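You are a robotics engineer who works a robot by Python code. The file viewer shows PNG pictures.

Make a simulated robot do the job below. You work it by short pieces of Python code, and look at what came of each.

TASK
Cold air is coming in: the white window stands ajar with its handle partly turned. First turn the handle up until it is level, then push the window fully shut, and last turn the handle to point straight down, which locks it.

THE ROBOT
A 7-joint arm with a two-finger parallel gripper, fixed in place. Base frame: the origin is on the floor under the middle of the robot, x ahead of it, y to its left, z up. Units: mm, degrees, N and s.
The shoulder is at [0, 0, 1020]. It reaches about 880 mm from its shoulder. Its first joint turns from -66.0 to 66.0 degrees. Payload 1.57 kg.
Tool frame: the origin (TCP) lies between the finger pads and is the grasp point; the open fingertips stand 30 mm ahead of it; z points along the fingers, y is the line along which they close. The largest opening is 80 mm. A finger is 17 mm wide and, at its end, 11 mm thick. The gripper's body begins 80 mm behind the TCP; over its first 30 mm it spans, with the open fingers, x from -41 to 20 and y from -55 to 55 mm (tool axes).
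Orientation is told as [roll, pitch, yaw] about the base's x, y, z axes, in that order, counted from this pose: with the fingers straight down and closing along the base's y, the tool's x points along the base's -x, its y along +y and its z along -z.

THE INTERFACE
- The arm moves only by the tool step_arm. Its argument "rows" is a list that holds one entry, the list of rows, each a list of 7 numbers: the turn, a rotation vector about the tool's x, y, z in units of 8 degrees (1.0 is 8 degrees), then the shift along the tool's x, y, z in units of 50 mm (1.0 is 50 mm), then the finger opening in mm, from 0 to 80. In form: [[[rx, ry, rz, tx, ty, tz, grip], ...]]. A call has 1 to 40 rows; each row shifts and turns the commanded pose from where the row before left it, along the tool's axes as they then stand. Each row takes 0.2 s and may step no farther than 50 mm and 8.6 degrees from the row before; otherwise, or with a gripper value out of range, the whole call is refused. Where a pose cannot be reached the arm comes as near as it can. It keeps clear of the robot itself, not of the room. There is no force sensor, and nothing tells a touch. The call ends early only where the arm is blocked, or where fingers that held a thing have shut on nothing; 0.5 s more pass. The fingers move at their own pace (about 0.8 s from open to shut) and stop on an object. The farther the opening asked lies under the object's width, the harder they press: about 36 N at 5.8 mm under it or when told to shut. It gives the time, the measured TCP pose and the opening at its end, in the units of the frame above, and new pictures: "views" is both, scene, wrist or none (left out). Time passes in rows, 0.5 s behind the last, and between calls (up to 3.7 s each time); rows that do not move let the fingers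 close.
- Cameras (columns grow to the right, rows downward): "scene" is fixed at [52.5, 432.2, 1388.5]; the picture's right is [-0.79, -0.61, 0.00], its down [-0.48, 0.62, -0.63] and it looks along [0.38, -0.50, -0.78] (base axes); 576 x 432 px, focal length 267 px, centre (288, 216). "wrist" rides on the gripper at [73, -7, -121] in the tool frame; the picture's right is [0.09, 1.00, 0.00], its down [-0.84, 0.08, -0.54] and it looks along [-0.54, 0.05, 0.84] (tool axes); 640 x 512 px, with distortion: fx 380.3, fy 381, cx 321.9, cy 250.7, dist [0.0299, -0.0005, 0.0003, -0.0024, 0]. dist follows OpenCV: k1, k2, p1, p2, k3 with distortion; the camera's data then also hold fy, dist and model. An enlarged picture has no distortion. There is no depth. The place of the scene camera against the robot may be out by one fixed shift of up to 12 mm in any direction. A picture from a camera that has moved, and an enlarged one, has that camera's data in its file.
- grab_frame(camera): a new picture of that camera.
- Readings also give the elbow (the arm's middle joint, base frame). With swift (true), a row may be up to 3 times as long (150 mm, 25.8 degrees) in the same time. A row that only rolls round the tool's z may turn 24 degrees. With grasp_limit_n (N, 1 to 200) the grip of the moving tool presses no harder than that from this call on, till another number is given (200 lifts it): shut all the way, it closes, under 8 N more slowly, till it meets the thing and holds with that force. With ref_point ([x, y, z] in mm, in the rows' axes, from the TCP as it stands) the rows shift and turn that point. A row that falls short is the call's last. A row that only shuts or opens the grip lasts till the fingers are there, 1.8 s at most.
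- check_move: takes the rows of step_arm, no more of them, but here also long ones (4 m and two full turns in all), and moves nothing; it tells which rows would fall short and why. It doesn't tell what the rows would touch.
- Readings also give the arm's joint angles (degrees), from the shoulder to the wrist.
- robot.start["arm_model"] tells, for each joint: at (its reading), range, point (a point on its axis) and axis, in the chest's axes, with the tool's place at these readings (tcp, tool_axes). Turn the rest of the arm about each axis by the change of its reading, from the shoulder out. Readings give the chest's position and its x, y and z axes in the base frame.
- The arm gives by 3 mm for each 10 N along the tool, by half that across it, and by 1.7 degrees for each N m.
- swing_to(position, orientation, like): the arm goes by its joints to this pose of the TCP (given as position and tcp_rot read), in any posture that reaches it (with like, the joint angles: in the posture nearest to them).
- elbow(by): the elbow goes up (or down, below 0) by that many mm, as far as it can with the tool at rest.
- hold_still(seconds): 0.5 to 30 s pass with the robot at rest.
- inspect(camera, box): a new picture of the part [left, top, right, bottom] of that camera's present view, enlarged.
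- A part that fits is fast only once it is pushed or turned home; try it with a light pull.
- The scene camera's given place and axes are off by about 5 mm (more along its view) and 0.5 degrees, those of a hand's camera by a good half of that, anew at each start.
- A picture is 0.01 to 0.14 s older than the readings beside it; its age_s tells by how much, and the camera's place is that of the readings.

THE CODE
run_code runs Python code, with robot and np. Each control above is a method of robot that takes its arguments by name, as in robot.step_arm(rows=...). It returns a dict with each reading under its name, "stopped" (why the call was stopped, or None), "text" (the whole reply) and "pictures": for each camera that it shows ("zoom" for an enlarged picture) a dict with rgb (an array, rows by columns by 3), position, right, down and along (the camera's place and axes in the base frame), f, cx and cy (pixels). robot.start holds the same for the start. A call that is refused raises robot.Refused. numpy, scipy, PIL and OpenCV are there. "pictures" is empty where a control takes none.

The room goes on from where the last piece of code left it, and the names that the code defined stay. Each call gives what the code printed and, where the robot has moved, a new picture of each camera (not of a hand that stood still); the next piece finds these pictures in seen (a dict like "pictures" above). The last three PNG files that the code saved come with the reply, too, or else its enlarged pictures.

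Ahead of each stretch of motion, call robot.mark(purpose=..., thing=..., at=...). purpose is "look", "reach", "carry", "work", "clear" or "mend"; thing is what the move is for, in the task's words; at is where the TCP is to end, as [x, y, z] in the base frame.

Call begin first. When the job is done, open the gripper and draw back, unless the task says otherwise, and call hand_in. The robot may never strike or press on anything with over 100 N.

Request:
begin()

```text
The code runs in /workdir/runs/start0.
clock: 0.0
position: [262.2, 289.5, 1069.7]
tcp_rot: [0.0, 0.1, 0.0]
width: 80.0
joint angles: [-47.8, 7.5, 10.7, 93.1, 0.0, 68.7, 47.8]
elbow: [74.0, 82.6, 1368.8]
chest position: [0.6, 0.5, 1020.7]
chest axes: [[1.0, 0.0, 0.0], [0.0, 1.0, 0.0], [0.0, 0.0, 1.0]]
at 0 s; pictures: scene, wrist
```

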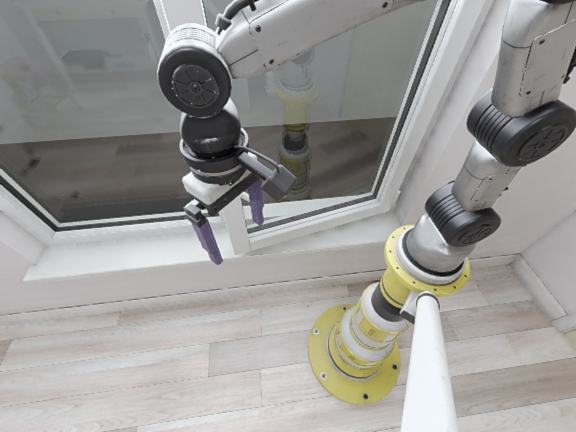

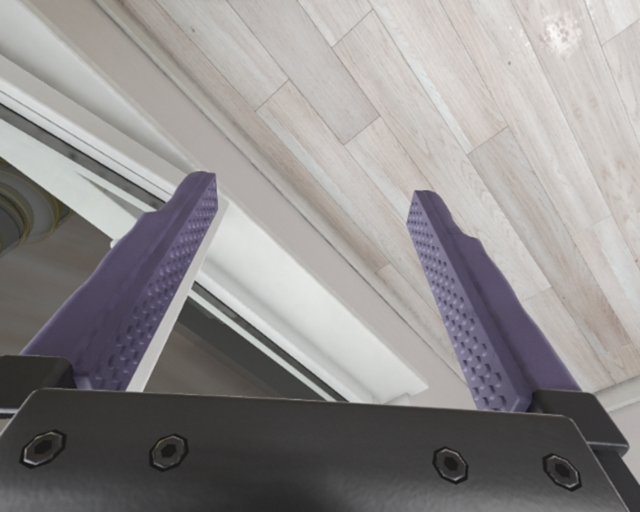

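```python
s=robot.start
print(s.keys())
print(s['text'])
print(s['arm_model'])
for k,p in s['pictures'].items():
    print(k,{a:b for a,b in p.items() if a!='rgb'})
from PIL import Image
r=robot.inspect(camera='scene',box=[100,0,400,280])
print({a:b for a,b in r['pictures']['zoom'].items() if a!='rgb'}, r['pictures']['zoom']['rgb'].shape)
r=robot.inspect(camera='scene',box=[0,0,576,432])
```

```text
dict_keys(['stopped', 'text', 'clock', 'position', 'tcp_rot', 'width', 'joint angles', 'elbow', 'chest position', 'chest axes', 'pictures', 'arm_model'])
clock: 0.0
position: [262.2, 289.5, 1069.7]
tcp_rot: [0.0, 0.1, 0.0]
width: 80.0
joint angles: [-47.8, 7.5, 10.7, 93.1, 0.0, 68.7, 47.8]
elbow: [74.0, 82.6, 1368.8]
chest position: [0.6, 0.5, 1020.7]
chest axes: [[1.0, 0.0, 0.0], [0.0, 1.0, 0.0], [0.0, 0.0, 1.0]]
{'at': [-47.83, 7.55, 10.67, 93.09, 0.0, 68.7, 47.83], 'range': [[-64.0, 64.0], [-84.0, 118.0], [-26.0, 95.0], [2.0, 147.0], [-164.0, 164.0], [-115.0, 115.0], [-172.0, 172.0]], 'point': [[0.0, 0.0, -118.0], [0.0, 0.0, 0.0], [16.3, 18.0, 183.2], [73.3, 81.0, 349.8], [138.5, 152.9, 342.7], [262.0, 289.2, 270.9], [262.0, 289.2, 204.9]], 'axis': [[0.0, 0.0, -1.0], [-0.7412, 0.6713, 0.0], [-0.7412, 0.6713, 0.0], [-0.7412, 0.6713, 0.0], [0.6254, 0.6905, -0.3634], [-0.7412, 0.6713, -0.0001], [0.0, -0.0001, -1.0]], 'slides': [False, False, False, False, False, False, False], 'tcp': [262.0, 289.2, 49.9], 'tool_axes': [[-1.0, -0.0001, 0.0], [-0.0001, 1.0, -0.0001], [0.0, -0.0001, -1.0]]}
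scene {'position': array([  52.5,  432.2, 1388.5]), 'right': array([-0.7908, -0.6121,  0.    ]), 'down': array([-0.4766,  0.6157, -0.6274]), 'along': array([ 0.3841, -0.4962, -0.7787]), 'f': 267.2, 'cx': 288.0, 'cy': 216.0, 'age_s': 0.032}
wrist {'position': array([ 189.6,  281. , 1191.2]), 'right': array([-9.350e-02,  9.956e-01, -1.000e-04]), 'down': array([0.8371, 0.0786, 0.5414]), 'along': array([ 0.539 ,  0.0505, -0.8408]), 'f': 380.3, 'cx': 321.9, 'cy': 250.7, 'fy': 381.0, 'dist': array([ 0.0299, -0.0005,  0.0003, -0.0024,  0.    ]), 'model': 'radial', 'age_s': 0.042}
{'position': array([  52.5,  432.2, 1388.5]), 'right': array([-0.7908, -0.6121,  0.    ]), 'down': array([-0.4766,  0.6157, -0.6274]), 'along': array([ 0.3841, -0.4962, -0.7787]), 'f': 412.3, 'cx': 346.6, 'cy': 333.3, 'age_s': 0.032} (432, 576, 3)
at 0 s; pictures: 002_zoom.png, 003_zoom.png
```

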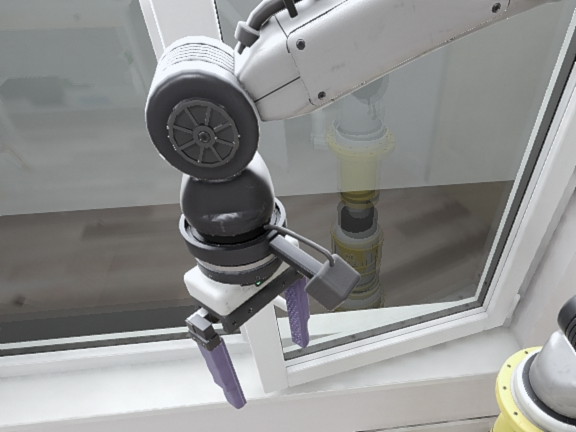

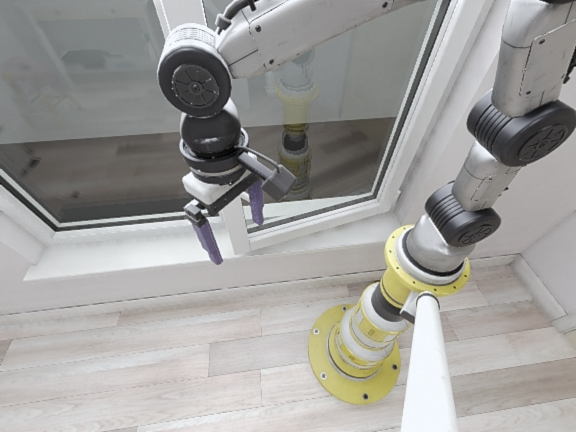

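```python
import cv2
from scipy.spatial.transform import Rotation as Rot
np.set_printoptions(precision=3,suppress=True)
def ray(p,u,v):
    if 'dist' in p:
        K=np.array([[p['f'],0,p['cx']],[0,p.get('fy',p['f']),p['cy']],[0,0,1]])
        x,y=cv2.undistortPoints(np.array([[[u,v]]],float),K,np.array(p['dist']))[0,0]
    else:
        x,y=(u-p['cx'])/p['f'],(v-p['cy'])/p['f']
    d=x*np.array(p['right'])+y*np.array(p['down'])+np.array(p['along'])
    return np.array(p['position'],float),d/np.linalg.norm(d)
def onplane(p,u,v,n,c):
    o,d=ray(p,u,v); n=np.array(n,float)
    return o+d*(c-o@n)/(d@n)
def proj(p,X):
    X=np.atleast_2d(X)-p['position']
    c=np.stack([X@p['right'],X@p['down'],X@p['along']],1)
    K=np.array([[p['f'],0,p['cx']],[0,p.get('fy',p['f']),p['cy']],[0,0,1]])
    return cv2.projectPoints(c,np.zeros(3),np.zeros(3),K,np.array(p.get('dist',np.zeros(5)),float))[0][:,0]
def tri(rays):
    A=np.zeros((3,3));b=np.zeros(3)
    for o,d in rays:
        M=np.eye(3)-np.outer(d,d);A+=M;b+=M@o
    X=np.linalg.solve(A,b)
    return X,[round(float(np.linalg.norm(np.cross(X-o,d))),1) for o,d in rays]
S0=s['pictures']['scene'];W0=s['pictures']['wrist']
for uv in [(0,339),(120,326),(300,290),(512,264),(560,330)]:
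    print(uv,onplane(S0,*uv,[0,0,1],0))
for uv in [(130,0),(255,112),(380,270),(460,375)]:
    print(uv,onplane(W0,*uv,[0,0,1],0))
z1=robot.inspect(camera='scene',box=[180,170,300,280])['pictures']['zoom']
z2=robot.inspect(camera='wrist',box=[0,100,280,400])['pictures']['zoom']
z3=robot.inspect(camera='scene',box=[320,150,440,260])['pictures']['zoom']
```

```text
(0, 339) [1375.388 1013.574    0.   ]
(120, 326) [969.839 622.499  -0.   ]
(300, 290) [368.251 -82.66    0.   ]
(512, 264) [-515.206 -967.712    0.   ]
(560, 330) [-775.848 -704.485    0.   ]
(130, 0) [ 235.284 -210.102    0.   ]
(255, 112) [479.338 106.633   0.   ]
(380, 270) [1020.113  583.61     0.   ]
(460, 375) [1580.505 1061.97     0.   ]
at 0 s; pictures: 004_zoom.png, 005_zoom.png, 006_zoom.png
```

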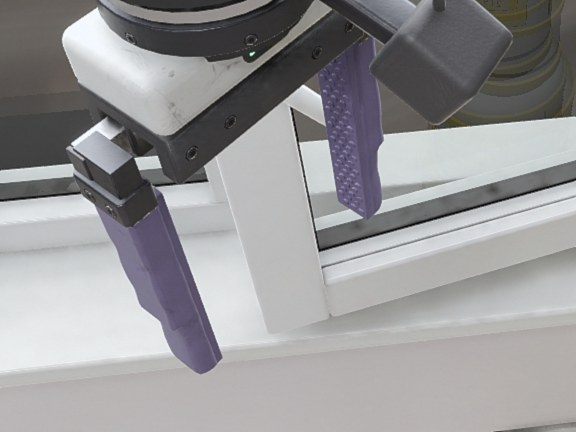

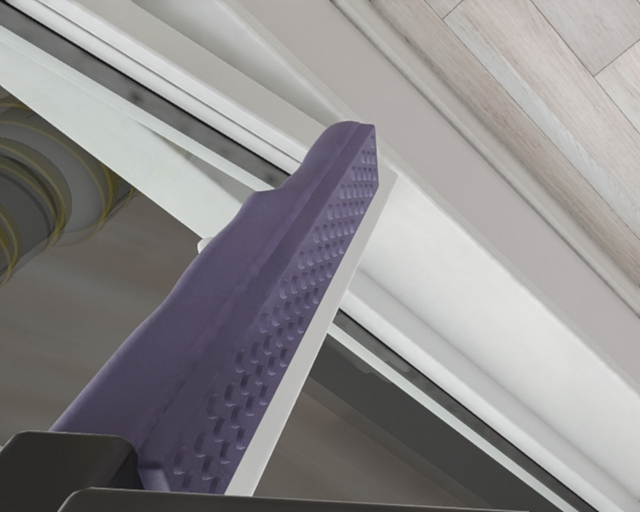

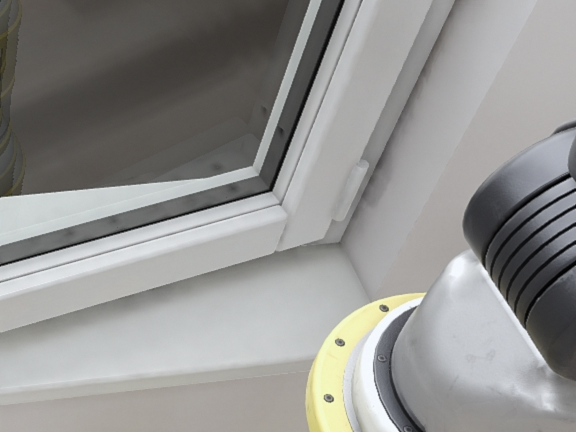

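```python
C,e=tri([ray(z1,270,334),ray(z2,397,176)]);print('corner',C,e)
print('handle',tri([ray(z1,322,112),ray(z2,203,245)]))
zc=C[2]
for p,uv in [(z1,(270,334)),(z1,(330,318)),(z1,(575,252)),(z3,(0,331)),(z3,(276,251)),(z3,(325,238)),(z2,(135,0)),(z2,(305,125))]:
    print(uv,onplane(p,*uv,[0,0,1],zc))
print('sill')
for p,uv in [(S0,(24,280)),(S0,(385,243)),(z1,(0,378)),(z1,(575,312)),(z3,(0,393)),(z3,(310,360)),(W0,(428,389)),(W0,(225,187))]:
    print(uv,onplane(p,*uv,[0,0,1],zc-25))
print(tri([ray(S0,24,280),ray(W0,428,389)]))
z4=robot.inspect(camera='scene',box=[130,0,290,120])['pictures']['zoom']
z5=robot.inspect(camera='scene',box=[160,90,300,200])['pictures']['zoom']
z6=robot.inspect(camera='scene',box=[0,150,240,330])['pictures']['zoom']
```

```text
corner [600.467  99.456 374.95 ] [0.5, 0.5]
handle (array([ 320.295,  188.553, 1007.573]), [14.6, 14.6])
(270, 334) [599.932  99.369 374.95 ]
(330, 318) [561.333  43.409 374.95 ]
(575, 252) [ 394.935 -199.406  374.95 ]
(0, 331) [ 417.956 -180.682  374.95 ]
(276, 251) [ 215.707 -490.912  374.95 ]
(325, 238) [ 176.318 -548.187  374.95 ]
(135, 0) [ 398.591 -200.774  374.95 ]
(305, 125) [537.934 -17.976 374.95 ]
sill
(24, 280) [1227.773  718.443  349.95 ]
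(385, 243) [ 112.76  -377.074  349.95 ]
(0, 378) [809.495 313.474 349.95 ]
(575, 312) [ 355.683 -145.252  349.95 ]
(0, 393) [ 376.749 -124.695  349.95 ]
(310, 360) [ 113.745 -385.593  349.95 ]
(428, 389) [1252.392  744.739  349.95 ]
(225, 187) [572.084  86.65  349.95 ]
(array([1124.148,  691.254,  446.615]), [4.0, 4.0])
at 0 s; pictures: 007_zoom.png, 008_zoom.png, 009_zoom.png
```

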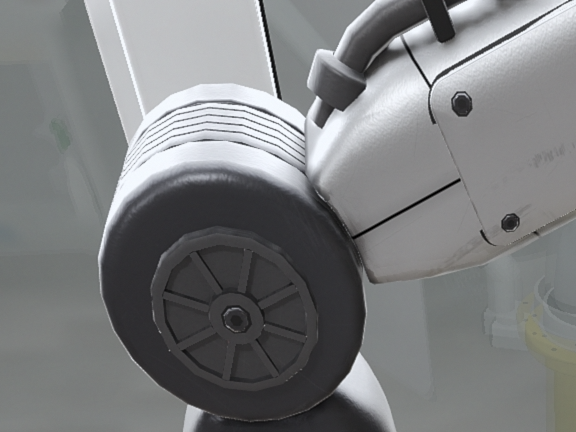

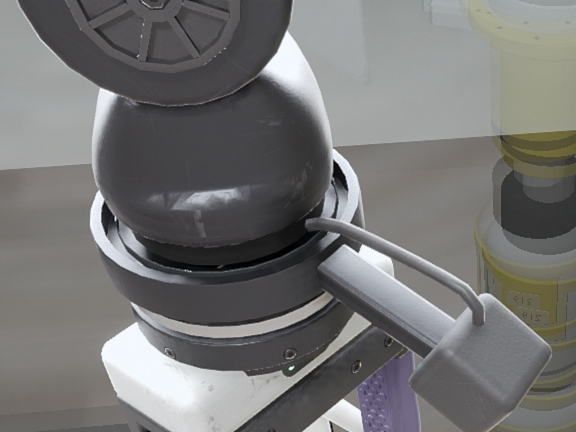

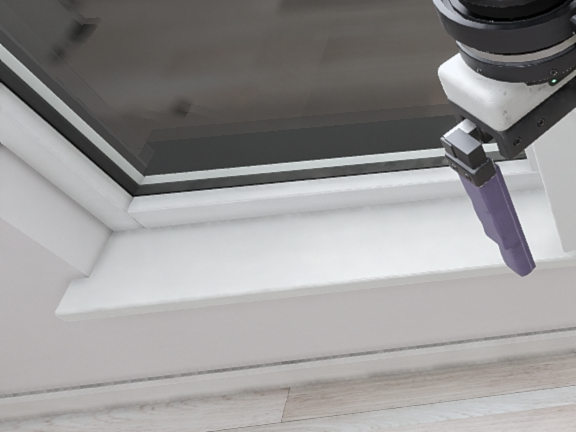

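```python
from scipy.optimize import least_squares
am=s['arm_model']
def fk(q):
    R=np.eye(3);t=np.zeros(3);pts=[]
    for i in range(7):
        a=np.array(am['axis'][i]);a=a/np.linalg.norm(a);p=np.array(am['point'][i])
        pts.append(R@p+t+[0,0,1020])
        Ri=Rot.from_rotvec(a*np.radians(q[i]-am['at'][i])).as_matrix()
        t=R@(p-Ri@p)+t;R=R@Ri
    return R@np.array(am['tcp'])+t+[0,0,1020],R@np.array(am['tool_axes']).T,np.array(pts)
R0=np.diag([-1.,1,-1])
def rpy2R(r): return Rot.from_euler('xyz',r,degrees=True).as_matrix()@R0
def R2rpy(R): return Rot.from_matrix(R@R0.T).as_euler('xyz',degrees=True)
def frame(az,ang):
    # az: direction of the sash (hinge->free edge) ; ang: lever angle below level
    l=np.array([np.cos(np.radians(az)),np.sin(np.radians(az)),0]);z=np.array([l[1],-l[0],0])
    x=-l*np.cos(np.radians(ang))+np.array([0,0,-1.])*np.sin(np.radians(ang))
    return np.stack([x,np.cross(z,x),z],1)
for zc in [375,430,480,520]:
    Cc=onplane(z1,270,334,[0,0,1],zc)
    n=frame(56.8,0)[:,2]
    print(zc,Cc,[onplane(z1,*uv,n,Cc@n-45) for uv in [(297,97),(322,113)]], onplane(z2,203,245,n,Cc@n-45), onplane(z2,397,176,[0,0,1],zc))
def rows_path(P0,Ra,poses,grips):
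    rows=[];P=np.array(P0,float);R=Ra
    for (Pn,Rn),g in zip(poses,grips):
        rv=Rot.from_matrix(R.T@Rn).as_rotvec(degrees=True)/8
        tr=R.T@(Pn-P)/50
        rows.append([*map(float,rv),*map(float,tr),float(g)]);P=np.array(Pn,float);R=Rn
    return rows
def interp(P0,Ra,P1,Rb,n,ease=True):
    rv=Rot.from_matrix(Ra.T@Rb).as_rotvec();out=[]
    for i in range(1,n+1):
        t=i/n
        if ease: t=0.5*t+0.5*(1-np.cos(np.pi*t))/2
        out.append((np.array(P0)+(np.array(P1)-P0)*t,Ra@Rot.from_rotvec(rv*t).as_matrix()))
    return out
P=np.array(s['position']);R=rpy2R(s['tcp_rot'])
for Pt in [[380,170,900],[360,180,900],[360,180,960]]:
    rows=rows_path(P,R,interp(P,R,np.array(Pt),frame(56.8,45),16),[80]*16)
    print(robot.check_move(rows=[rows])['text'])
```

```text
375 [599.905  99.385 375.   ] [array([521.373,  61.557, 775.547]), array([511.742,  46.84 , 750.366])] [494.781  20.921 738.606] [600.971  99.573 375.   ]
430 [570.199 117.446 430.   ] [array([494.005,  83.191, 811.324]), array([484.936,  69.334, 787.614])] [468.123  43.639 778.141] [573.25  111.799 430.   ]
480 [543.193 133.865 480.   ] [array([469.125, 102.859, 843.85 ]), array([460.568,  89.782, 821.475])] [443.888  64.293 814.082] [548.05  122.913 480.   ]
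520 [521.589 147.001 520.   ] [array([449.221, 118.593, 869.87 ]), array([441.072, 106.141, 848.565])] [424.5    80.815 842.835] [527.89  131.804 520.   ]
every row is in reach
every row is in reach
every row is in reach
at 0 s; pictures: scene, wrist
```

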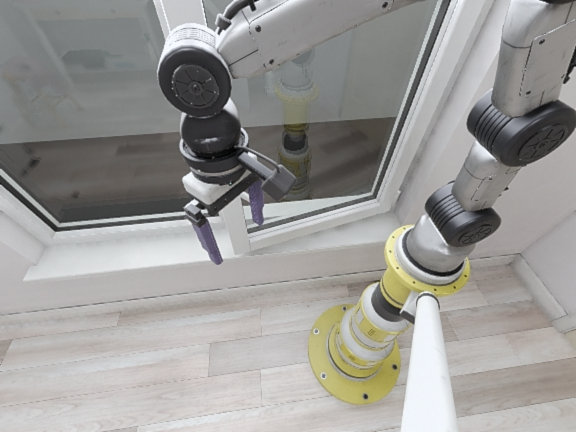

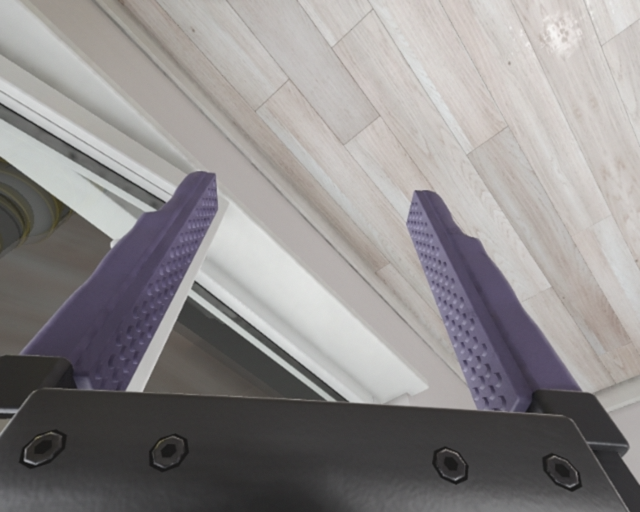

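```python
X,e=tri([ray(S0,427,260),(np.zeros(3),np.array([0,0,1.]))]);print(X,e)
M=onplane(S0,297,90,[0,0,1],X[2]);print('mirror',M,np.linalg.norm(M[:2])/2,np.degrees(np.arctan2(M[1],M[0])))
n=frame(56.8,0)[:,2]
for zc in [375,430,480,520]: print(zc,onplane(z1,270,334,[0,0,1],zc)@n)
nw=frame(45,0)[:,2]
for c in [310,320,330,340]: print(c,onplane(z6,88,276,nw,c))
z7=robot.inspect(camera='scene',box=[200,240,320,330])['pictures']['zoom']
z8=robot.inspect(camera='scene',box=[240,50,360,140])['pictures']['zoom']
```

```text
[ -5.67    0.841 856.102] [5.7, 5.7]
mirror [ 694.457 -457.79   856.102] 415.8853589647943 -33.393066810227175
375 447.5597099846036
430 412.8130375823522
480 381.22515358030535
520 355.95484637866804
310 [1056.245  617.839  526.337]
320 [1073.596  621.048  511.433]
330 [1090.947  624.257  496.53 ]
340 [1108.299  627.466  481.626]
at 0 s; pictures: 014_zoom.png, 015_zoom.png
```

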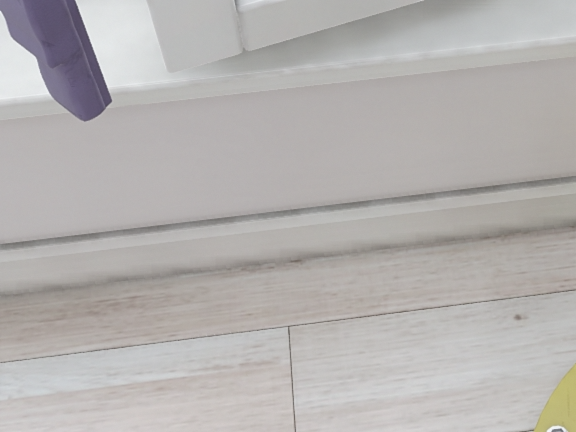

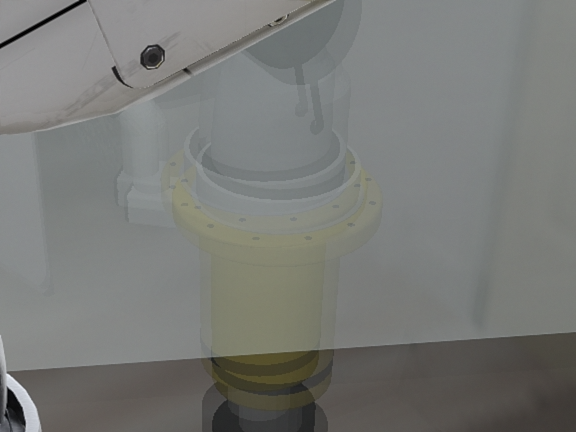

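```python
def ik(P,R,q0):
    q0=np.array(q0,float);rg=np.array(am['range'])
    def f(q):
        p,r,_=fk(q)
        return np.r_[p-P,5*Rot.from_matrix(r.T@R).as_rotvec(degrees=True),0.01*(q-q0)]
    o=least_squares(f,np.clip(q0,rg[:,0]+.01,rg[:,1]-.01),bounds=(rg[:,0],rg[:,1]))
    return o.x,np.linalg.norm(o.fun[:6])
Ppre=np.array([365,162,845.]);Rpre=frame(56.7,52)
q=s['joint angles']
path=interp(P,R,Ppre,Rpre,14)
for p_,r_ in path+[(np.array([465,96,835.]),frame(56.7,52)),(np.array([448,71,889.]),frame(56.7,0)),(np.array([565,-25,889.]),frame(45,0)),(np.array([615,25,820.]),frame(45,90))]:
    q,e=ik(p_,r_,q);print(p_.round(),q.round(1),round(e,2),fk(q)[2][5].round())
rows=rows_path(P,R,path,np.linspace(80,60,14))
print(np.linalg.norm(np.array(rows)[:,:3],axis=1).max()*8)
```

```text
[ 267.  284. 1060.] [-48.9   7.2  11.6  94.4  -4.   66.5  50.4] 0.0 [ 255.  293. 1281.]
[ 272.  277. 1048.] [-50.4   6.8  13.   96.2  -9.5  63.8  54.3] 0.0 [ 245.  297. 1267.]
[ 279.  269. 1033.] [-52.2   6.4  14.8  98.3 -16.6  60.9  59.7] 0.0 [ 234.  301. 1247.]
[ 287.  259. 1016.] [-54.1   6.3  17.3 100.4 -25.2  58.3  67.1] 0.0 [ 221.  306. 1222.]
[295. 249. 998.] [-56.1   6.6  20.6 102.4 -35.2  56.6  76.3] 0.0 [ 208.  310. 1192.]
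[304. 237. 978.] [-58.    7.5  24.8 103.7 -45.9  56.2  87. ] 0.0 [ 196.  313. 1155.]
[314. 226. 957.] [-59.5   9.2  29.6 104.3 -56.5  57.7  98.2] 0.0 [ 185.  315. 1114.]
[323. 214. 937.] [-60.6  12.   34.5 103.8 -65.8  61.  108.8] 0.0 [ 177.  314. 1069.]
[332. 203. 917.] [-61.1  15.8  39.1 102.5 -73.3  65.6 118.1] 0.0 [ 172.  312. 1023.]
[341. 192. 898.] [-61.1  20.5  43.1 100.3 -79.   71.  125.7] 0.0 [170. 307. 979.]
[348. 183. 881.] [-60.5  25.7  46.1  97.5 -83.   76.5 131.6] 0.0 [171. 302. 937.]
[355. 174. 867.] [-59.6  30.8  48.4  94.4 -85.8  81.8 135.9] 0.0 [173. 295. 900.]
[361. 167. 854.] [-58.6  35.4  49.9  91.5 -87.8  86.3 138.9] 0.0 [177. 289. 869.]
[365. 162. 845.] [-57.5  39.2  50.8  89.  -89.2  90.  140.9] 0.0 [180. 283. 845.]
[465.  96. 835.] [ -37.8   42.4   49.    85.2 -108.9   88.9  138.8] 0.0 [280. 217. 835.]
[448.  71. 889.] [ -36.2   35.8   42.5  101.2 -110.5   89.8   89.5] 0.0 [263. 192. 889.]
[565. -25. 889.] [ -17.8   45.6   32.6   85.2 -116.2   82.5   75.2] 0.0 [409. 131. 889.]
[615.  25. 820.] [ -21.6   59.5   35.7   59.  -111.3   80.   156. ] 0.0 [459. 181. 820.]
8.237223821310984
at 0 s; pictures: none, as the robot has not moved
```

```python
path=interp(P,R,Ppre,Rpre,16)
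rows=rows_path(P,R,path,np.linspace(80,60,16))
print(robot.check_move(rows=[rows])['text'])
robot.mark(purpose='reach',thing='window handle',at=[float(x) for x in Ppre])
r=robot.step_arm(rows=[rows]);print(r['text'])
Pc,Rc=Ppre.copy(),Rpre.copy()
```

```text
every row is in reach
clock: 3.7
position: [365.4, 161.6, 846.8]
tcp_rot: [-90.2, -52.2, 56.7]
width: 60.2
joint angles: [-57.5, 39.5, 50.1, 89.4, -89.1, 90.1, 141.2]
elbow: [162.8, 254.2, 1134.0]
joints allow a turn about the tool's z of: [50.0, -320.0]
chest position: [0.6, 0.5, 1020.7]
chest axes: [[1.0, 0.0, 0.0], [0.0, 1.0, 0.0], [0.0, 0.0, 1.0]]
at 4 s; pictures: scene, wrist
```

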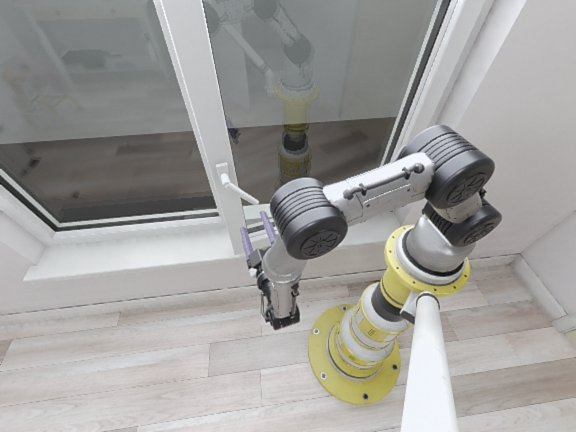

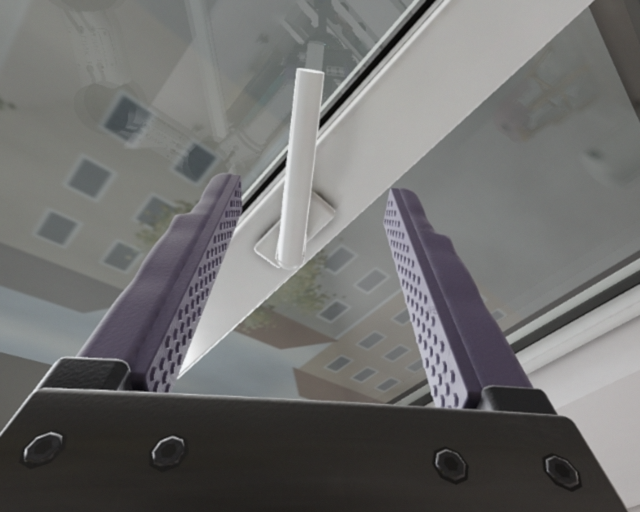

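```python
S1=seen['scene'];W1=seen['wrist']
a1=robot.inspect(camera='scene',box=[195,150,291,222])['pictures']['zoom']
b1=robot.inspect(camera='wrist',box=[235,180,355,280])['pictures']['zoom']
b2=robot.inspect(camera='wrist',box=[245,50,365,150])['pictures']['zoom']
```

```text
at 4 s; pictures: 019_zoom.png, 020_zoom.png, 021_zoom.png
```

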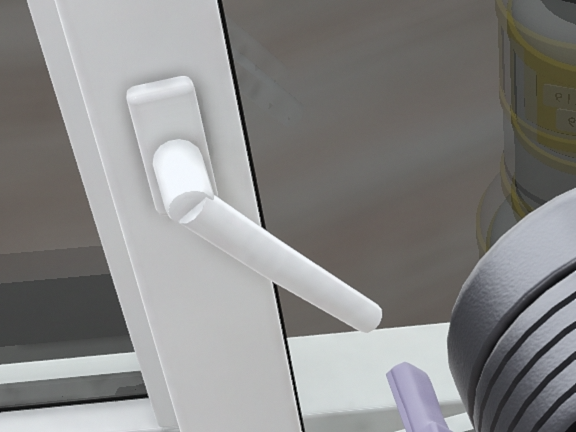

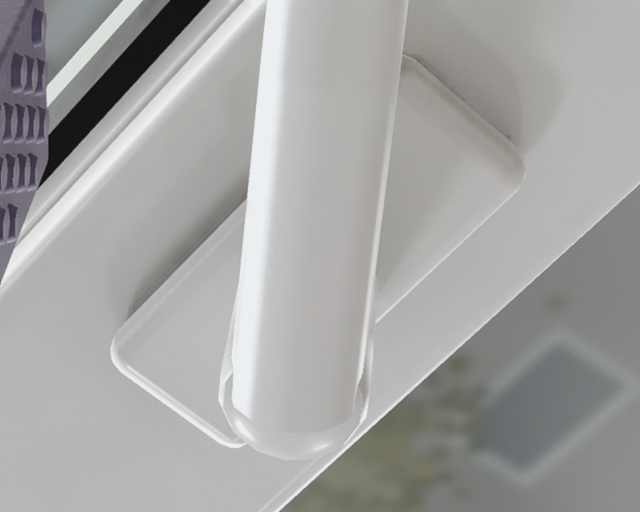

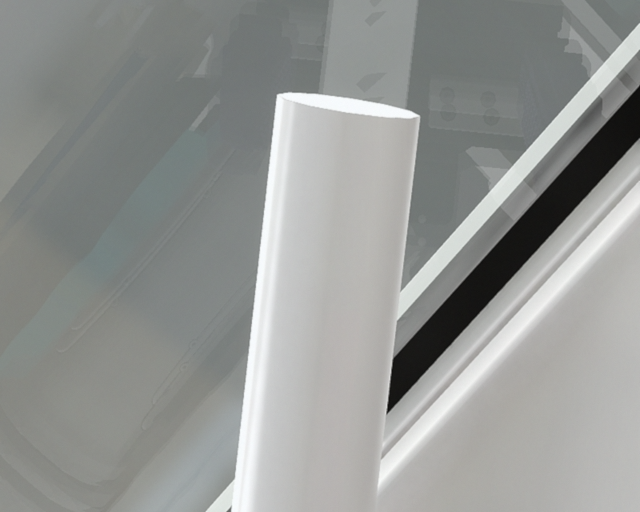

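```python
tip,e=tri([ray(a1,373,319),ray(b2,348,105)]);print('tip',tip,e)
hub,e=tri([ray(a1,188,206),ray(b1,293,412)]);print('hub',hub,e)
c1,e=tri([ray(a1,192,88),ray(b1,115,352)]);print('c1',c1,e)
c2,e=tri([ray(a1,129,101),ray(b1,235,445)]);print('c2',c2,e)
F=frame(56.7,0)
for X in (tip,hub,c1,c2): print(F.T@X)
d=tip-hub;print(np.linalg.norm(d),np.degrees(np.arctan2(-d[2],d@F[:,0])))
Pm=np.array(r['position']);Rm=rpy2R(r['tcp_rot'])
for y in (-30,-41,30,41):
    for x in (-6,6):
        X=Pm+Rm@[x,y,30];print(x,y,proj(a1,X),proj(W1,X),proj(S1,X))
n=F[:,2]
print('width',np.linalg.norm(onplane(b2,277,95,n,tip@n)-onplane(b2,420,116,n,tip@n)))
a2=robot.inspect(camera='scene',box=[215,190,311,262])['pictures']['zoom']
a3=robot.inspect(camera='scene',box=[130,0,290,120])['pictures']['zoom']
a4=robot.inspect(camera='scene',box=[360,0,560,150])['pictures']['zoom']
```

```text
tip [431.481  81.342 817.079] [3.6, 3.6]
hub [469.812 140.928 916.274] [4.1, 4.1]
c1 [491.954 109.669 946.966] [3.9, 3.9]
c2 [506.111 131.152 947.858] [4.6, 4.6]
[-304.879 -817.079  315.977]
[-375.726 -916.274  315.3  ]
[-361.756 -946.966  350.968]
[-387.484 -947.858  351.006]
121.89937838797326 54.46490385414641
-6 -30 [[387.084 354.685]] [[250.889 212.873]] [[259.514 209.114]]
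6 -30 [[405.474 364.732]] [[250.589 187.787]] [[262.579 210.789]]
-6 -41 [[405.708 339.305]] [[225.767 210.791]] [[262.618 206.551]]
6 -41 [[423.951 349.602]] [[224.444 185.504]] [[265.658 208.267]]
-6 30 [[288.78  435.863]] [[384.226 223.809]] [[243.13  222.644]]
6 30 [[307.908 444.62 ]] [[389.202 199.66 ]] [[246.318 224.103]]
-6 41 [[271.338 450.267]] [[408.155 225.751]] [[240.223 225.044]]
6 41 [[290.589 458.801]] [[414.063 201.747]] [[243.432 226.467]]
width 14.71200933235196
at 4 s; pictures: 022_zoom.png, 023_zoom.png, 024_zoom.png
```

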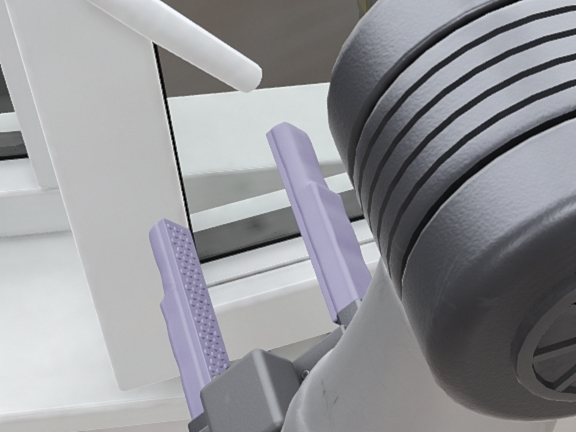

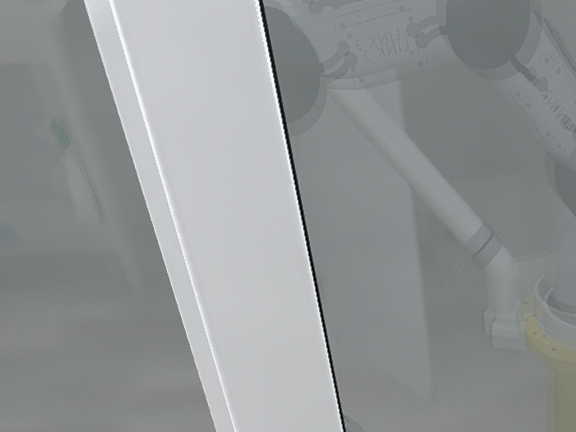

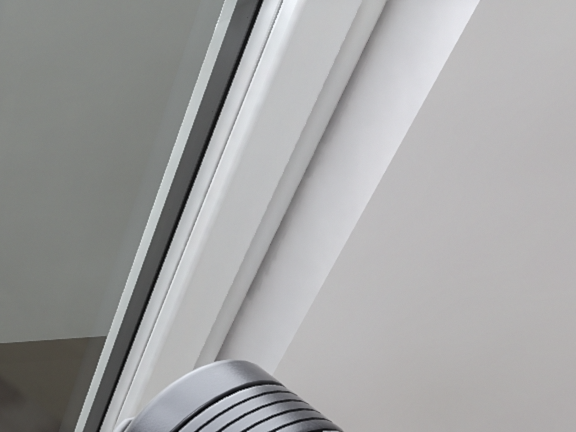

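```python
b3=robot.inspect(camera='wrist',box=[170,150,290,246])['pictures']['zoom']
b4=robot.inspect(camera='wrist',box=[350,165,470,261])['pictures']['zoom']
def save(p,name,box=None,sc=1):
    im=Image.fromarray(np.asarray(p['rgb']).astype(np.uint8))
    if box: im=im.crop(box)
    im=im.resize((int(im.width*sc),int(im.height*sc)),Image.LANCZOS);im.save(name)
save(b3,'b3.png');save(b4,'b4.png');save(z1,'z1.png',(150,0,420,400),2.5)
```

```text
at 4 s; pictures: b3.png, b4.png, z1.png
```

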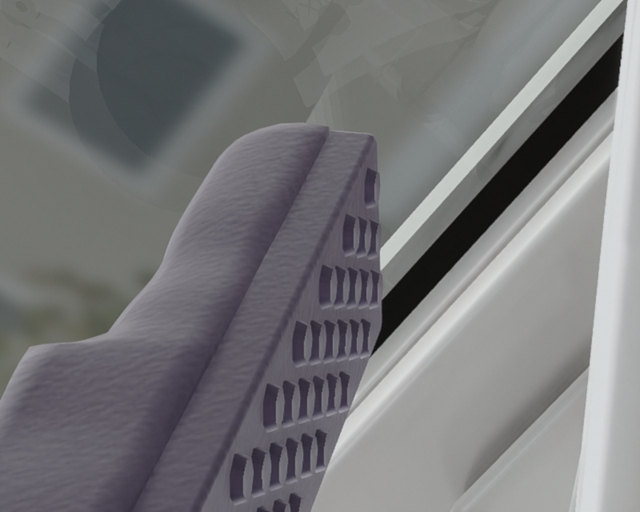

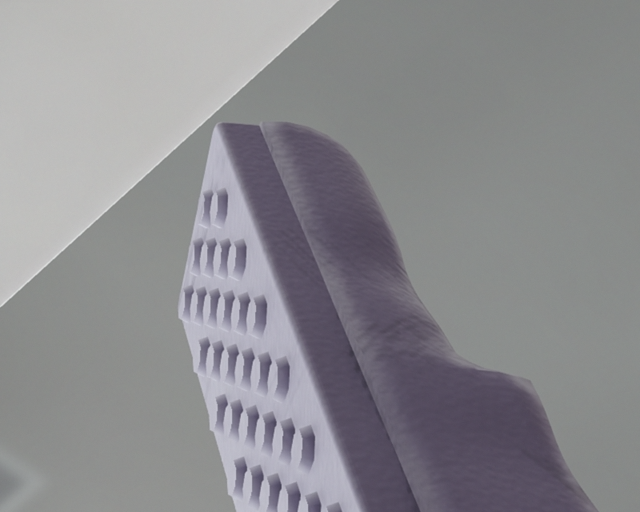

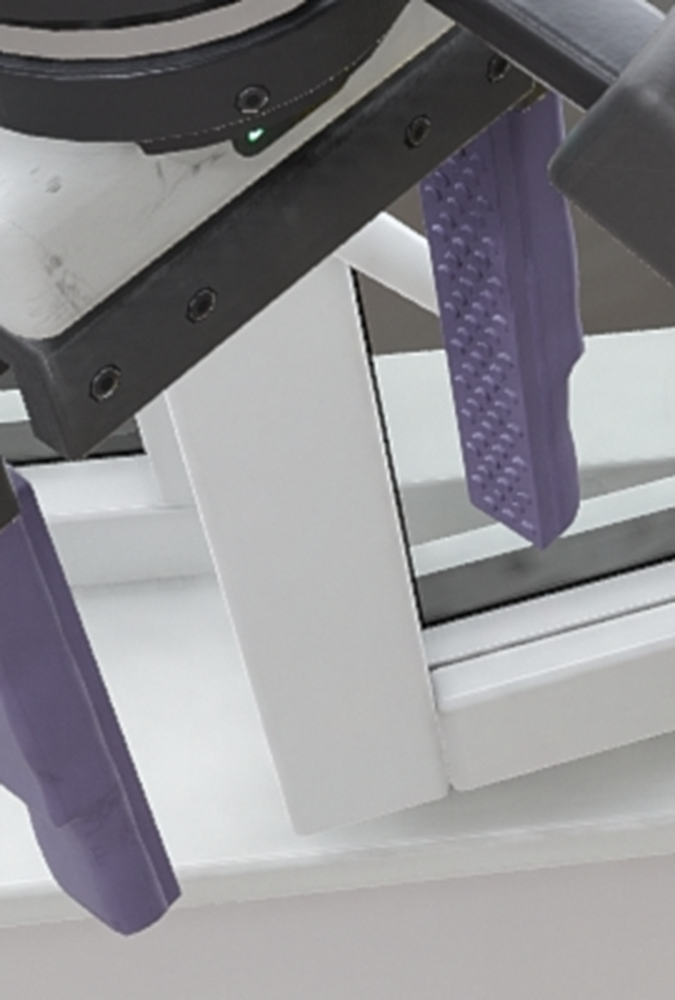

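```python
a5=robot.inspect(camera='scene',box=[285,295,435,410])['pictures']['zoom']
a6=robot.inspect(camera='scene',box=[370,215,490,305])['pictures']['zoom']
save(a5,'a5.png',None,1.5);save(a6,'a6.png',None,1.5);save(a2,'a2.png',(120,80,360,280),4)
```

```text
at 4 s; pictures: a5.png, a6.png, a2.png
```

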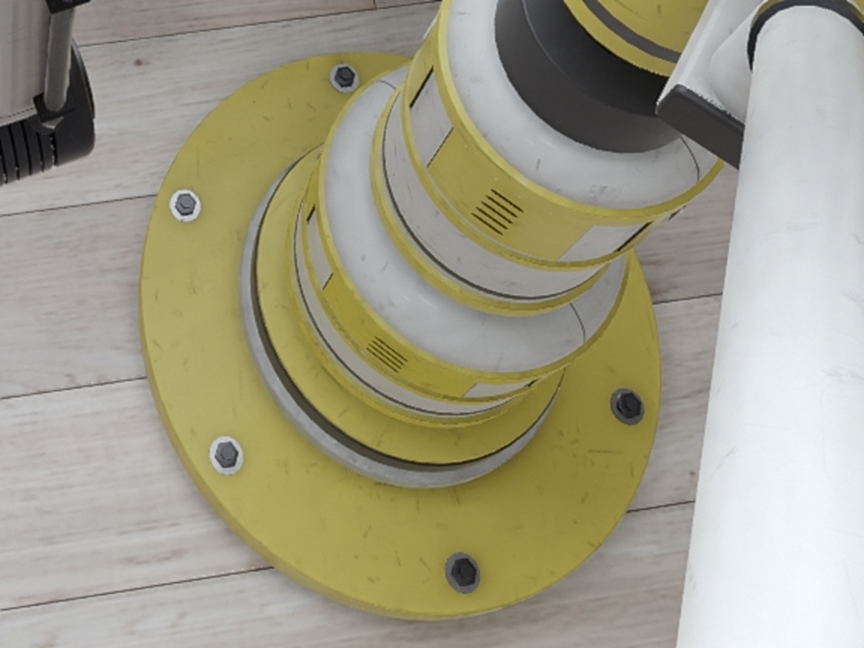

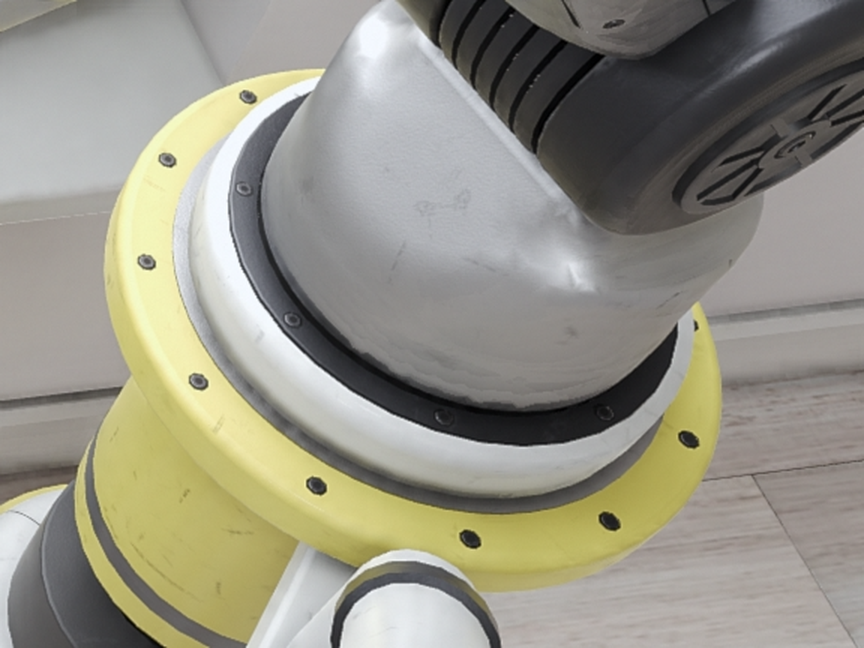

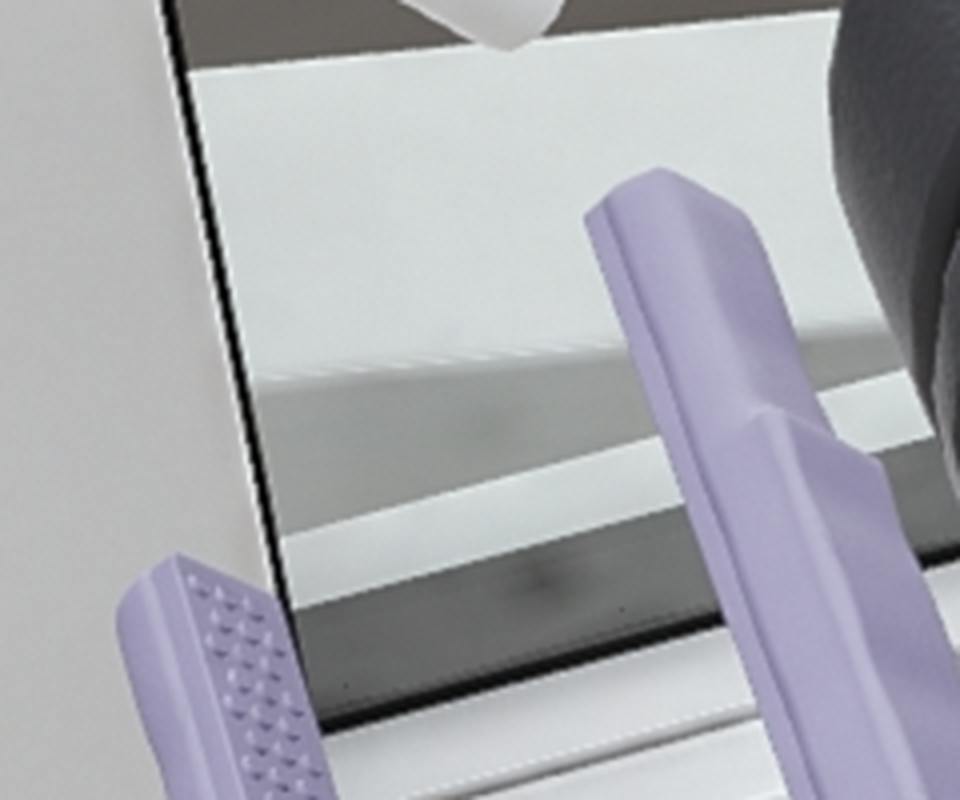

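```python
P0m=np.array(s['position']);R0m=rpy2R(s['tcp_rot']);P1m,R1m=Pm.copy(),Rm.copy()
def adjS(p,x):
    q=dict(p);Q=Rot.from_rotvec(x[3:6],degrees=True).as_matrix();B=np.stack([p['right'],p['down'],p['along']],1)
    q['position']=p['position']+B@x[:3]
    for k in('right','down','along'): q[k]=Q@p[k]
    return q
def adjW(p,x):
    q=dict(p);B=np.stack([p['right'],p['down'],p['along']],1);Q=Rot.from_rotvec(B@x[3:6],degrees=True).as_matrix()
    q['position']=p['position']+B@x[:3]
    for k in('right','down','along'): q[k]=Q@p[k]
    return q
def res(x,zsig=3):
    xs,xw=x[:6],x[6:12];hx,dy,zt=x[12:15];sx,sz,sa,sb=x[15:19];bz,br,ba,fz,fr,fa=x[19:25];pts=x[25:].reshape(-1,3)
    out=[xs/[6,6,8,.5,.5,.5],xw/[3,3,5,.3,.3,.3],[(hx-8.5)/1,dy/1.,(zt-30)/zsig,(sx-20)/5]]
    def ob(p,w,X,uv,sig):
        pp=adjW(p,xw) if w else adjS(p,xs)
        out.append((proj(pp,X)[0]-uv)/sig)
    T0=lambda v:P0m+R0m@np.array(v);T1=lambda v:P1m+R1m@np.array(v)
    y0=40+dy;y1=30.1+dy
    ob(b3,1,T1([hx,-y1,zt]),(375,135),4);ob(b3,1,T1([-hx,-y1,zt]),(381,325),8)
    ob(b4,1,T1([hx,y1,zt]),(218,123),4);ob(b4,1,T1([-hx,y1,zt]),(178,316),6)
    ob(W0,1,T0([hx,-y0,zt]),(215,173),1.2);ob(W0,1,T0([hx,y0,zt]),(415,190),1.2)
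    ob(z1,0,T0([hx,-y0,zt]),(366.4,219.6),2.5);ob(z1,0,T0([-hx,-y0,zt]),(338,200.8),2.5);ob(z1,0,T0([hx,y0,zt]),(222.4,358),2.5)
    ob(a2,0,T1([-hx,y1,zt]),(164.3,218.3),2.5);ob(a2,0,T1([hx,y1,zt]),(189.8,229.8),2.5);ob(a2,0,T1([-hx,-y1,zt]),(266,134.3),2.5)
    for y,uz,uw in [(sa,(192,153.2),(562,471)),(sb,(230.8,121.6),(450,465)),(-sb,(317.2,52.4),(168,452)),(-sa,(348.8,26.8),(43,448))]:
        ob(z1,0,T0([sx,y,sz]),uz,2.5);ob(W0,1,T0([sx,y,sz]),uw,2)
    for i,uv in enumerate([(344,77),(185,205),(226,455),(463,572),(627,406)]):
        a=np.radians(ba+60*i);ob(a5,0,np.array([br*np.cos(a),br*np.sin(a),bz]),np.array(uv)/1.5,1.5)
    for i,uv in enumerate([(248,96),(167,159),(147,261),(198,381),(316,485),(470,539),(609,521),(688,439)]):
        a=np.radians(fa+30*i);ob(a6,0,np.array([fr*np.cos(a),fr*np.sin(a),fz]),np.array(uv)/1.5,2)
    out.append([(bz-25)/15])
    for X,(ua,pb,ub) in zip(pts,[((373,319),b2,(348,105)),((188,206),b1,(293,412)),((192,88),b1,(115,352)),((129,101),b1,(235,445))]):
        ob(a1,0,X,ua,3);ob(pb,1,X,ub,6)
    ob(z1,0,pts[4],(270,334),2);ob(z2,1,pts[4],(397,176),3)
    ob(z6,0,pts[5],(56,317),2);ob(W0,1,pts[5],(428,389),2)
    return np.concatenate([np.ravel(o) for o in out])
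x0=np.r_[np.zeros(12),8.5,0,30,20,-88,40,22,25,180,0,856,85,-30,tip,hub,c1,c2,[543,134,480],[1124,691,446]]
for zs in (0.5,3):
    o=least_squares(res,x0,args=(zs,));x=o.x
    cov=np.linalg.inv(o.jac.T@o.jac);sd=np.sqrt(np.diag(cov))
    print(2*o.cost,len(o.fun)-len(x));print(x[:6],x[6:12],x[12:25],x[25:].reshape(-1,3),sd[25:].reshape(-1,3),sep='\n')
print(o.fun.round(1))
```

```text
104.1264662142895 64
[-4.237 -5.673  5.047 -0.25  -0.047 -0.333]
[ 5.361  1.945  5.296 -0.04  -0.843 -0.128]
[  8.163   1.012  29.408  19.187 -90.68   33.395  18.322  39.914 186.082
 -46.586 876.692  80.241 -30.203]
[[ 438.453   78.37   820.164]
 [ 474.46   138.861  920.294]
 [ 496.154  107.574  951.356]
 [ 510.029  128.914  952.145]
 [ 584.562  102.103  417.242]
 [1142.28   687.314  429.438]]
[[ 1.728  1.209  0.694]
 [ 1.412  0.861  0.993]
 [ 1.505  0.997  1.098]
 [ 1.54   0.984  1.099]
 [27.402 15.96  51.146]
 [34.448 10.291 30.006]]
100.4325919663187 64
[-4.318 -6.388  5.851 -0.138 -0.04  -0.408]
[ 5.407  2.269  5.183 -0.068 -0.875 -0.111]
[  8.172   0.861  28.399  19.366 -91.187  33.14   18.182  33.046 186.927
 -46.637 875.362  80.272 -30.289]
[[ 437.92    78.908  820.363]
 [ 473.928  139.177  920.44 ]
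 [ 495.494  107.927  951.437]
 [ 509.361  129.215  952.256]
 [ 591.799   98.266  403.545]
 [1143.552  687.042  429.44 ]]
[[ 1.744  1.237  0.701]
 [ 1.434  0.875  0.995]
 [ 1.538  1.011  1.098]
 [ 1.573  0.995  1.1  ]
 [28.737 16.685 53.716]
 [34.629 10.347 30.142]]
[-0.7 -1.1  0.7 -0.3 -0.1 -0.8  1.8  0.8  1.  -0.2 -2.9 -0.4 -0.3  0.9
 -0.5 -0.1 -3.4  1.1 -1.6  0.6 -3.3  1.4 -1.5 -0.6  4.1 -2.   3.4 -1.4
  0.6  0.3  0.1  0.3  0.5  0.7 -0.1  0.1  0.2  0.2  0.2 -0.3  0.1 -0.2
  1.   2.1 -0.2  0.   0.5  0.8 -0.7 -0.1  0.4 -1.1 -0.4 -0.3  1.  -1.8
  0.1  0.3 -0.   0.1 -0.   0.  -0.2  0.1  0.2 -0.1 -0.   0.   0.   0.
 -0.3  0.1 -0.1  0.  -0.1  0.  -0.2 -0.2 -0.  -0.2  0.2 -0.2  0.5 -0.5
  0.2 -0.2 -0.1  0.1 -0.1  0.1  0.   0.2 -0.1  0.1  0.1  0.7 -0.4  0.5
  0.3  0.   0.   0.   0.  -0.2 -0.5  0.4 -1. ]
at 4 s; pictures: none, as the robot has not moved
```

```python
for p,Pp,Rp in[(W0,P0m,R0m),(z2,P0m,R0m),(W1,P1m,R1m),(b3,P1m,R1m),(b1,P1m,R1m)]:
    print(Rp.T@(p['position']-Pp),Rp.T@p['right'],Rp.T@p['down'],Rp.T@p['along'],p['f'],p['cx'],p['cy'])
print(fk(r['joint angles'])[0],R2rpy(fk(r['joint angles'])[1]),P1m,Pc)
print(ray(b3,375,135),ray(W1,240.3,175.3))
```

```text
[  72.812   -8.5   -121.373] [0.093 0.996 0.   ] [-0.836  0.079 -0.543] [-0.54   0.051  0.84 ] 380.3 321.9 250.7
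[  72.812   -8.5   -121.373] [0.093 0.996 0.   ] [-0.836  0.079 -0.543] [-0.54   0.051  0.84 ] 653.8 556.3 257.3
[  74.275   -5.79  -121.275] [ 0.092  0.996 -0.   ] [-0.837  0.077 -0.542] [-0.54  0.05  0.84] 380.3 321.9 250.7
[  74.275   -5.79  -121.275] [ 0.092  0.996 -0.   ] [-0.837  0.077 -0.542] [-0.54  0.05  0.84] 2037.6 808.7 537.0
[  74.275   -5.79  -121.275] [ 0.092  0.996 -0.   ] [-0.837  0.077 -0.542] [-0.54  0.05  0.84] 1951.6 457.1 362.0
[365.262 161.987 845.667] [-90.13  -52.199  56.708] [365.4 161.6 846.8] [365. 162. 845.]
(array([236.7, 186.6, 791.4]), array([ 0.812, -0.419,  0.406])) (array([236.7, 186.6, 791.4]), array([ 0.812, -0.42 ,  0.406]))
at 4 s; pictures: none, as the robot has not moved
```

```python
CAM=np.array([73.2,-7.1,-121.3])
P0m=np.array([262.3,288.9,1070]);P1m=np.array([365.2,161.9,845.4]);R1m=Rpre.copy()
for p in (W0,z2): p['position']=P0m+R0m@CAM
for p in (W1,b1,b2,b3,b4): p['position']=P1m+R1m@CAM
o=least_squares(res,x0,args=(1.5,));x=o.x;xs,xw=x[:6].copy(),x[6:12].copy()
print(2*o.cost,len(o.fun)-len(x));print(x[:6],x[6:12],x[12:25],x[25:].reshape(-1,3),sep='\n')
tip,hub,c1,c2=x[25:].reshape(-1,3)[:4]
for X in (tip,hub,c1,c2): print(F.T@X)
d=tip-hub;print(np.linalg.norm(d),np.degrees(np.arctan2(-d[2],d@F[:,0])))
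AS=lambda p:adjS(p,xs);AW=lambda p:adjW(p,xw)
# sash free edge (vertical line) from both cameras
def vplane(p,uvs):
    return [(np.r_[ray(p,*uv)[0][:2],0],np.r_[ray(p,*uv)[1][:2],0]/np.linalg.norm(ray(p,*uv)[1][:2])) for uv in uvs]
rs=vplane(AS(a1),[(216,0),(303,431)])+vplane(AS(a3),[(259,0),(342,431)]);print([np.degrees(np.arctan2(d[1],d[0])).round(2) for o_,d in rs])
rs=vplane(AS(a3),[(108,0),(236,431)])+vplane(AS(z1),[(270,334)]);print([np.degrees(np.arctan2(d[1],d[0])).round(2) for o_,d in rs])
rw=vplane(AW(W1),[(590,3),(183,374)])+vplane(AW(b1),[(639,184),(280,511)]);print([np.degrees(np.arctan2(d[1],d[0])).round(2) for o_,d in rw])
E,e=tri(rs+rw);print('edge',E,F.T@E,e)
for c in (364,368):
    Cc=onplane(AS(z1),270,334,n,c);zc=Cc[2];print('corner',Cc)
    pts=np.array([onplane(AS(p),*uv,[0,0,1],zc) for p,uv in [(z1,(270,334)),(z1,(330,318)),(z1,(575,252)),(z3,(0,331)),(z3,(276,251)),(z3,(325,238))]])
    dd=np.linalg.svd(pts-pts.mean(0))[2][0];print(np.degrees(np.arctan(dd[1]/dd[0])),pts[-1],np.linalg.norm(pts[-1]-pts[0]))
    print('hinge',onplane(AS(z3),340,218,n,c),onplane(AS(z3),362,163,n,c))
for ln in [[(z6,(135,197)),(z6,(447,168))],[(z6,(56,317)),(z3,(310,360))],[(z7,(0,362)),(z7,(575,290))]]:
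    pts=np.array([onplane(AS(p),*uv,[0,0,1],500) for p,uv in ln]);dd=pts[1]-pts[0];print('wall',np.degrees(np.arctan(dd[1]/dd[0])))
```

```text
15.815125933101925 64
[-1.975 -6.649  4.813 -0.079 -0.043 -0.134]
[3.078 1.447 5.018 0.021 0.254 0.045]
[  8.382   0.931  29.337  20.28  -90.622  33.223  18.25   33.466 186.928
 -46.362 876.905  80.1   -30.036]
[[ 438.643   78.535  818.983]
 [ 475.341  139.28   918.734]
 [ 497.656  108.035  949.443]
 [ 511.541  129.452  950.201]
 [ 523.743  142.261  529.498]
 [1075.166  676.731  487.11 ]]
[-306.465 -818.983  323.503]
[-377.385 -918.734  320.825]
[-363.521 -949.443  356.631]
[-389.044 -950.201  356.478]
122.42139199206977 54.58844294493341
[np.float64(-37.83), np.float64(-37.83), np.float64(-38.03), np.float64(-37.86)]
[np.float64(-31.54), np.float64(-31.56), np.float64(-31.5)]
[np.float64(-10.0), np.float64(-9.67), np.float64(-9.81), np.float64(-9.72)]
edge [528.604 138.818   0.   ] [-406.241    0.     365.597] [0.0, 0.2, 0.3, 1.0, 0.6, 0.0, 0.4]
corner [527.4   139.893 522.552]
56.824986038597295 [ 163.749 -413.728  522.552] 662.3731219038433
hinge [ 159.24  -420.576  552.244] [ 161.845 -416.611  637.039]
corner [530.812 137.802 516.24 ]
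56.824986038597295 [ 164.512 -419.853  516.24 ] 667.1990375563511
hinge [ 159.97  -426.751  546.148] [ 162.593 -422.757  631.561]
wall 44.546639073098
wall 44.974808936362294
wall 44.851435141220165
at 4 s; pictures: none, as the robot has not moved
```

```python
AZ0=56.8;F=frame(AZ0,0)
piv=frame(56.7,0)@np.array([-376.8,-918.7,316.])   # pivot axis at TCP depth
HINGE=np.array([158.,-419.,0]);RG=75.
def pose(az,ang,push=0,rg=None):
    Q=Rot.from_euler('z',az-AZ0,degrees=True).as_matrix()
    pv=HINGE+Q@(piv-HINGE);Rr=frame(az,ang)
    return pv+Rr[:,0]*(RG if rg is None else rg)+Rr[:,2]*push,Rr
def go(path,grips,**kw):
    global Pc,Rc,r
    if np.isscalar(grips): grips=[grips]*len(path)
    rows=rows_path(Pc,Rc,path,grips)
    r=robot.step_arm(rows=[rows],**kw);print(r['text'])
    Pc,Rc=np.array(path[-1][0]),path[-1][1]
    report()
def report():
    pf,rf,_=fk(r['joint angles'])
    print('cmd',Pc,'dev tool (read)',Rc.T@(np.array(r['position'])-Pc),'(fk)',Rc.T@(pf-Pc),'rot',Rot.from_matrix(Rc.T@rpy2R(r['tcp_rot'])).as_rotvec(degrees=True),'stopped',r['stopped'])
G,RGr=pose(AZ0,54.6)
path=interp(Pc,Rc,G,RGr,7)
robot.mark(purpose='reach',thing='window handle',at=[float(v) for v in G])
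go(path,np.linspace(57,39,7))
```

```text
clock: 5.5
position: [449.0, 104.7, 859.5]
tcp_rot: [-89.9, -54.4, 56.7]
width: 39.4
joint angles: [-40.6, 37.5, 49.5, 88.9, -106.1, 88.8, 140.6]
elbow: [227.7, 192.6, 1147.1]
joints allow a turn about the tool's z of: [50.0, -320.0]
chest position: [0.6, 0.5, 1020.7]
chest axes: [[1.0, 0.0, 0.0], [0.0, 1.0, 0.0], [0.0, 0.0, 1.0]]
cmd [447.197 105.087 857.565] dev tool (read) [-1.961 -0.58   1.72 ] (fk) [-2.483 -0.355  1.456] rot [-0.019  0.058 -0.2  ] stopped None
at 5 s; pictures: scene, wrist
```

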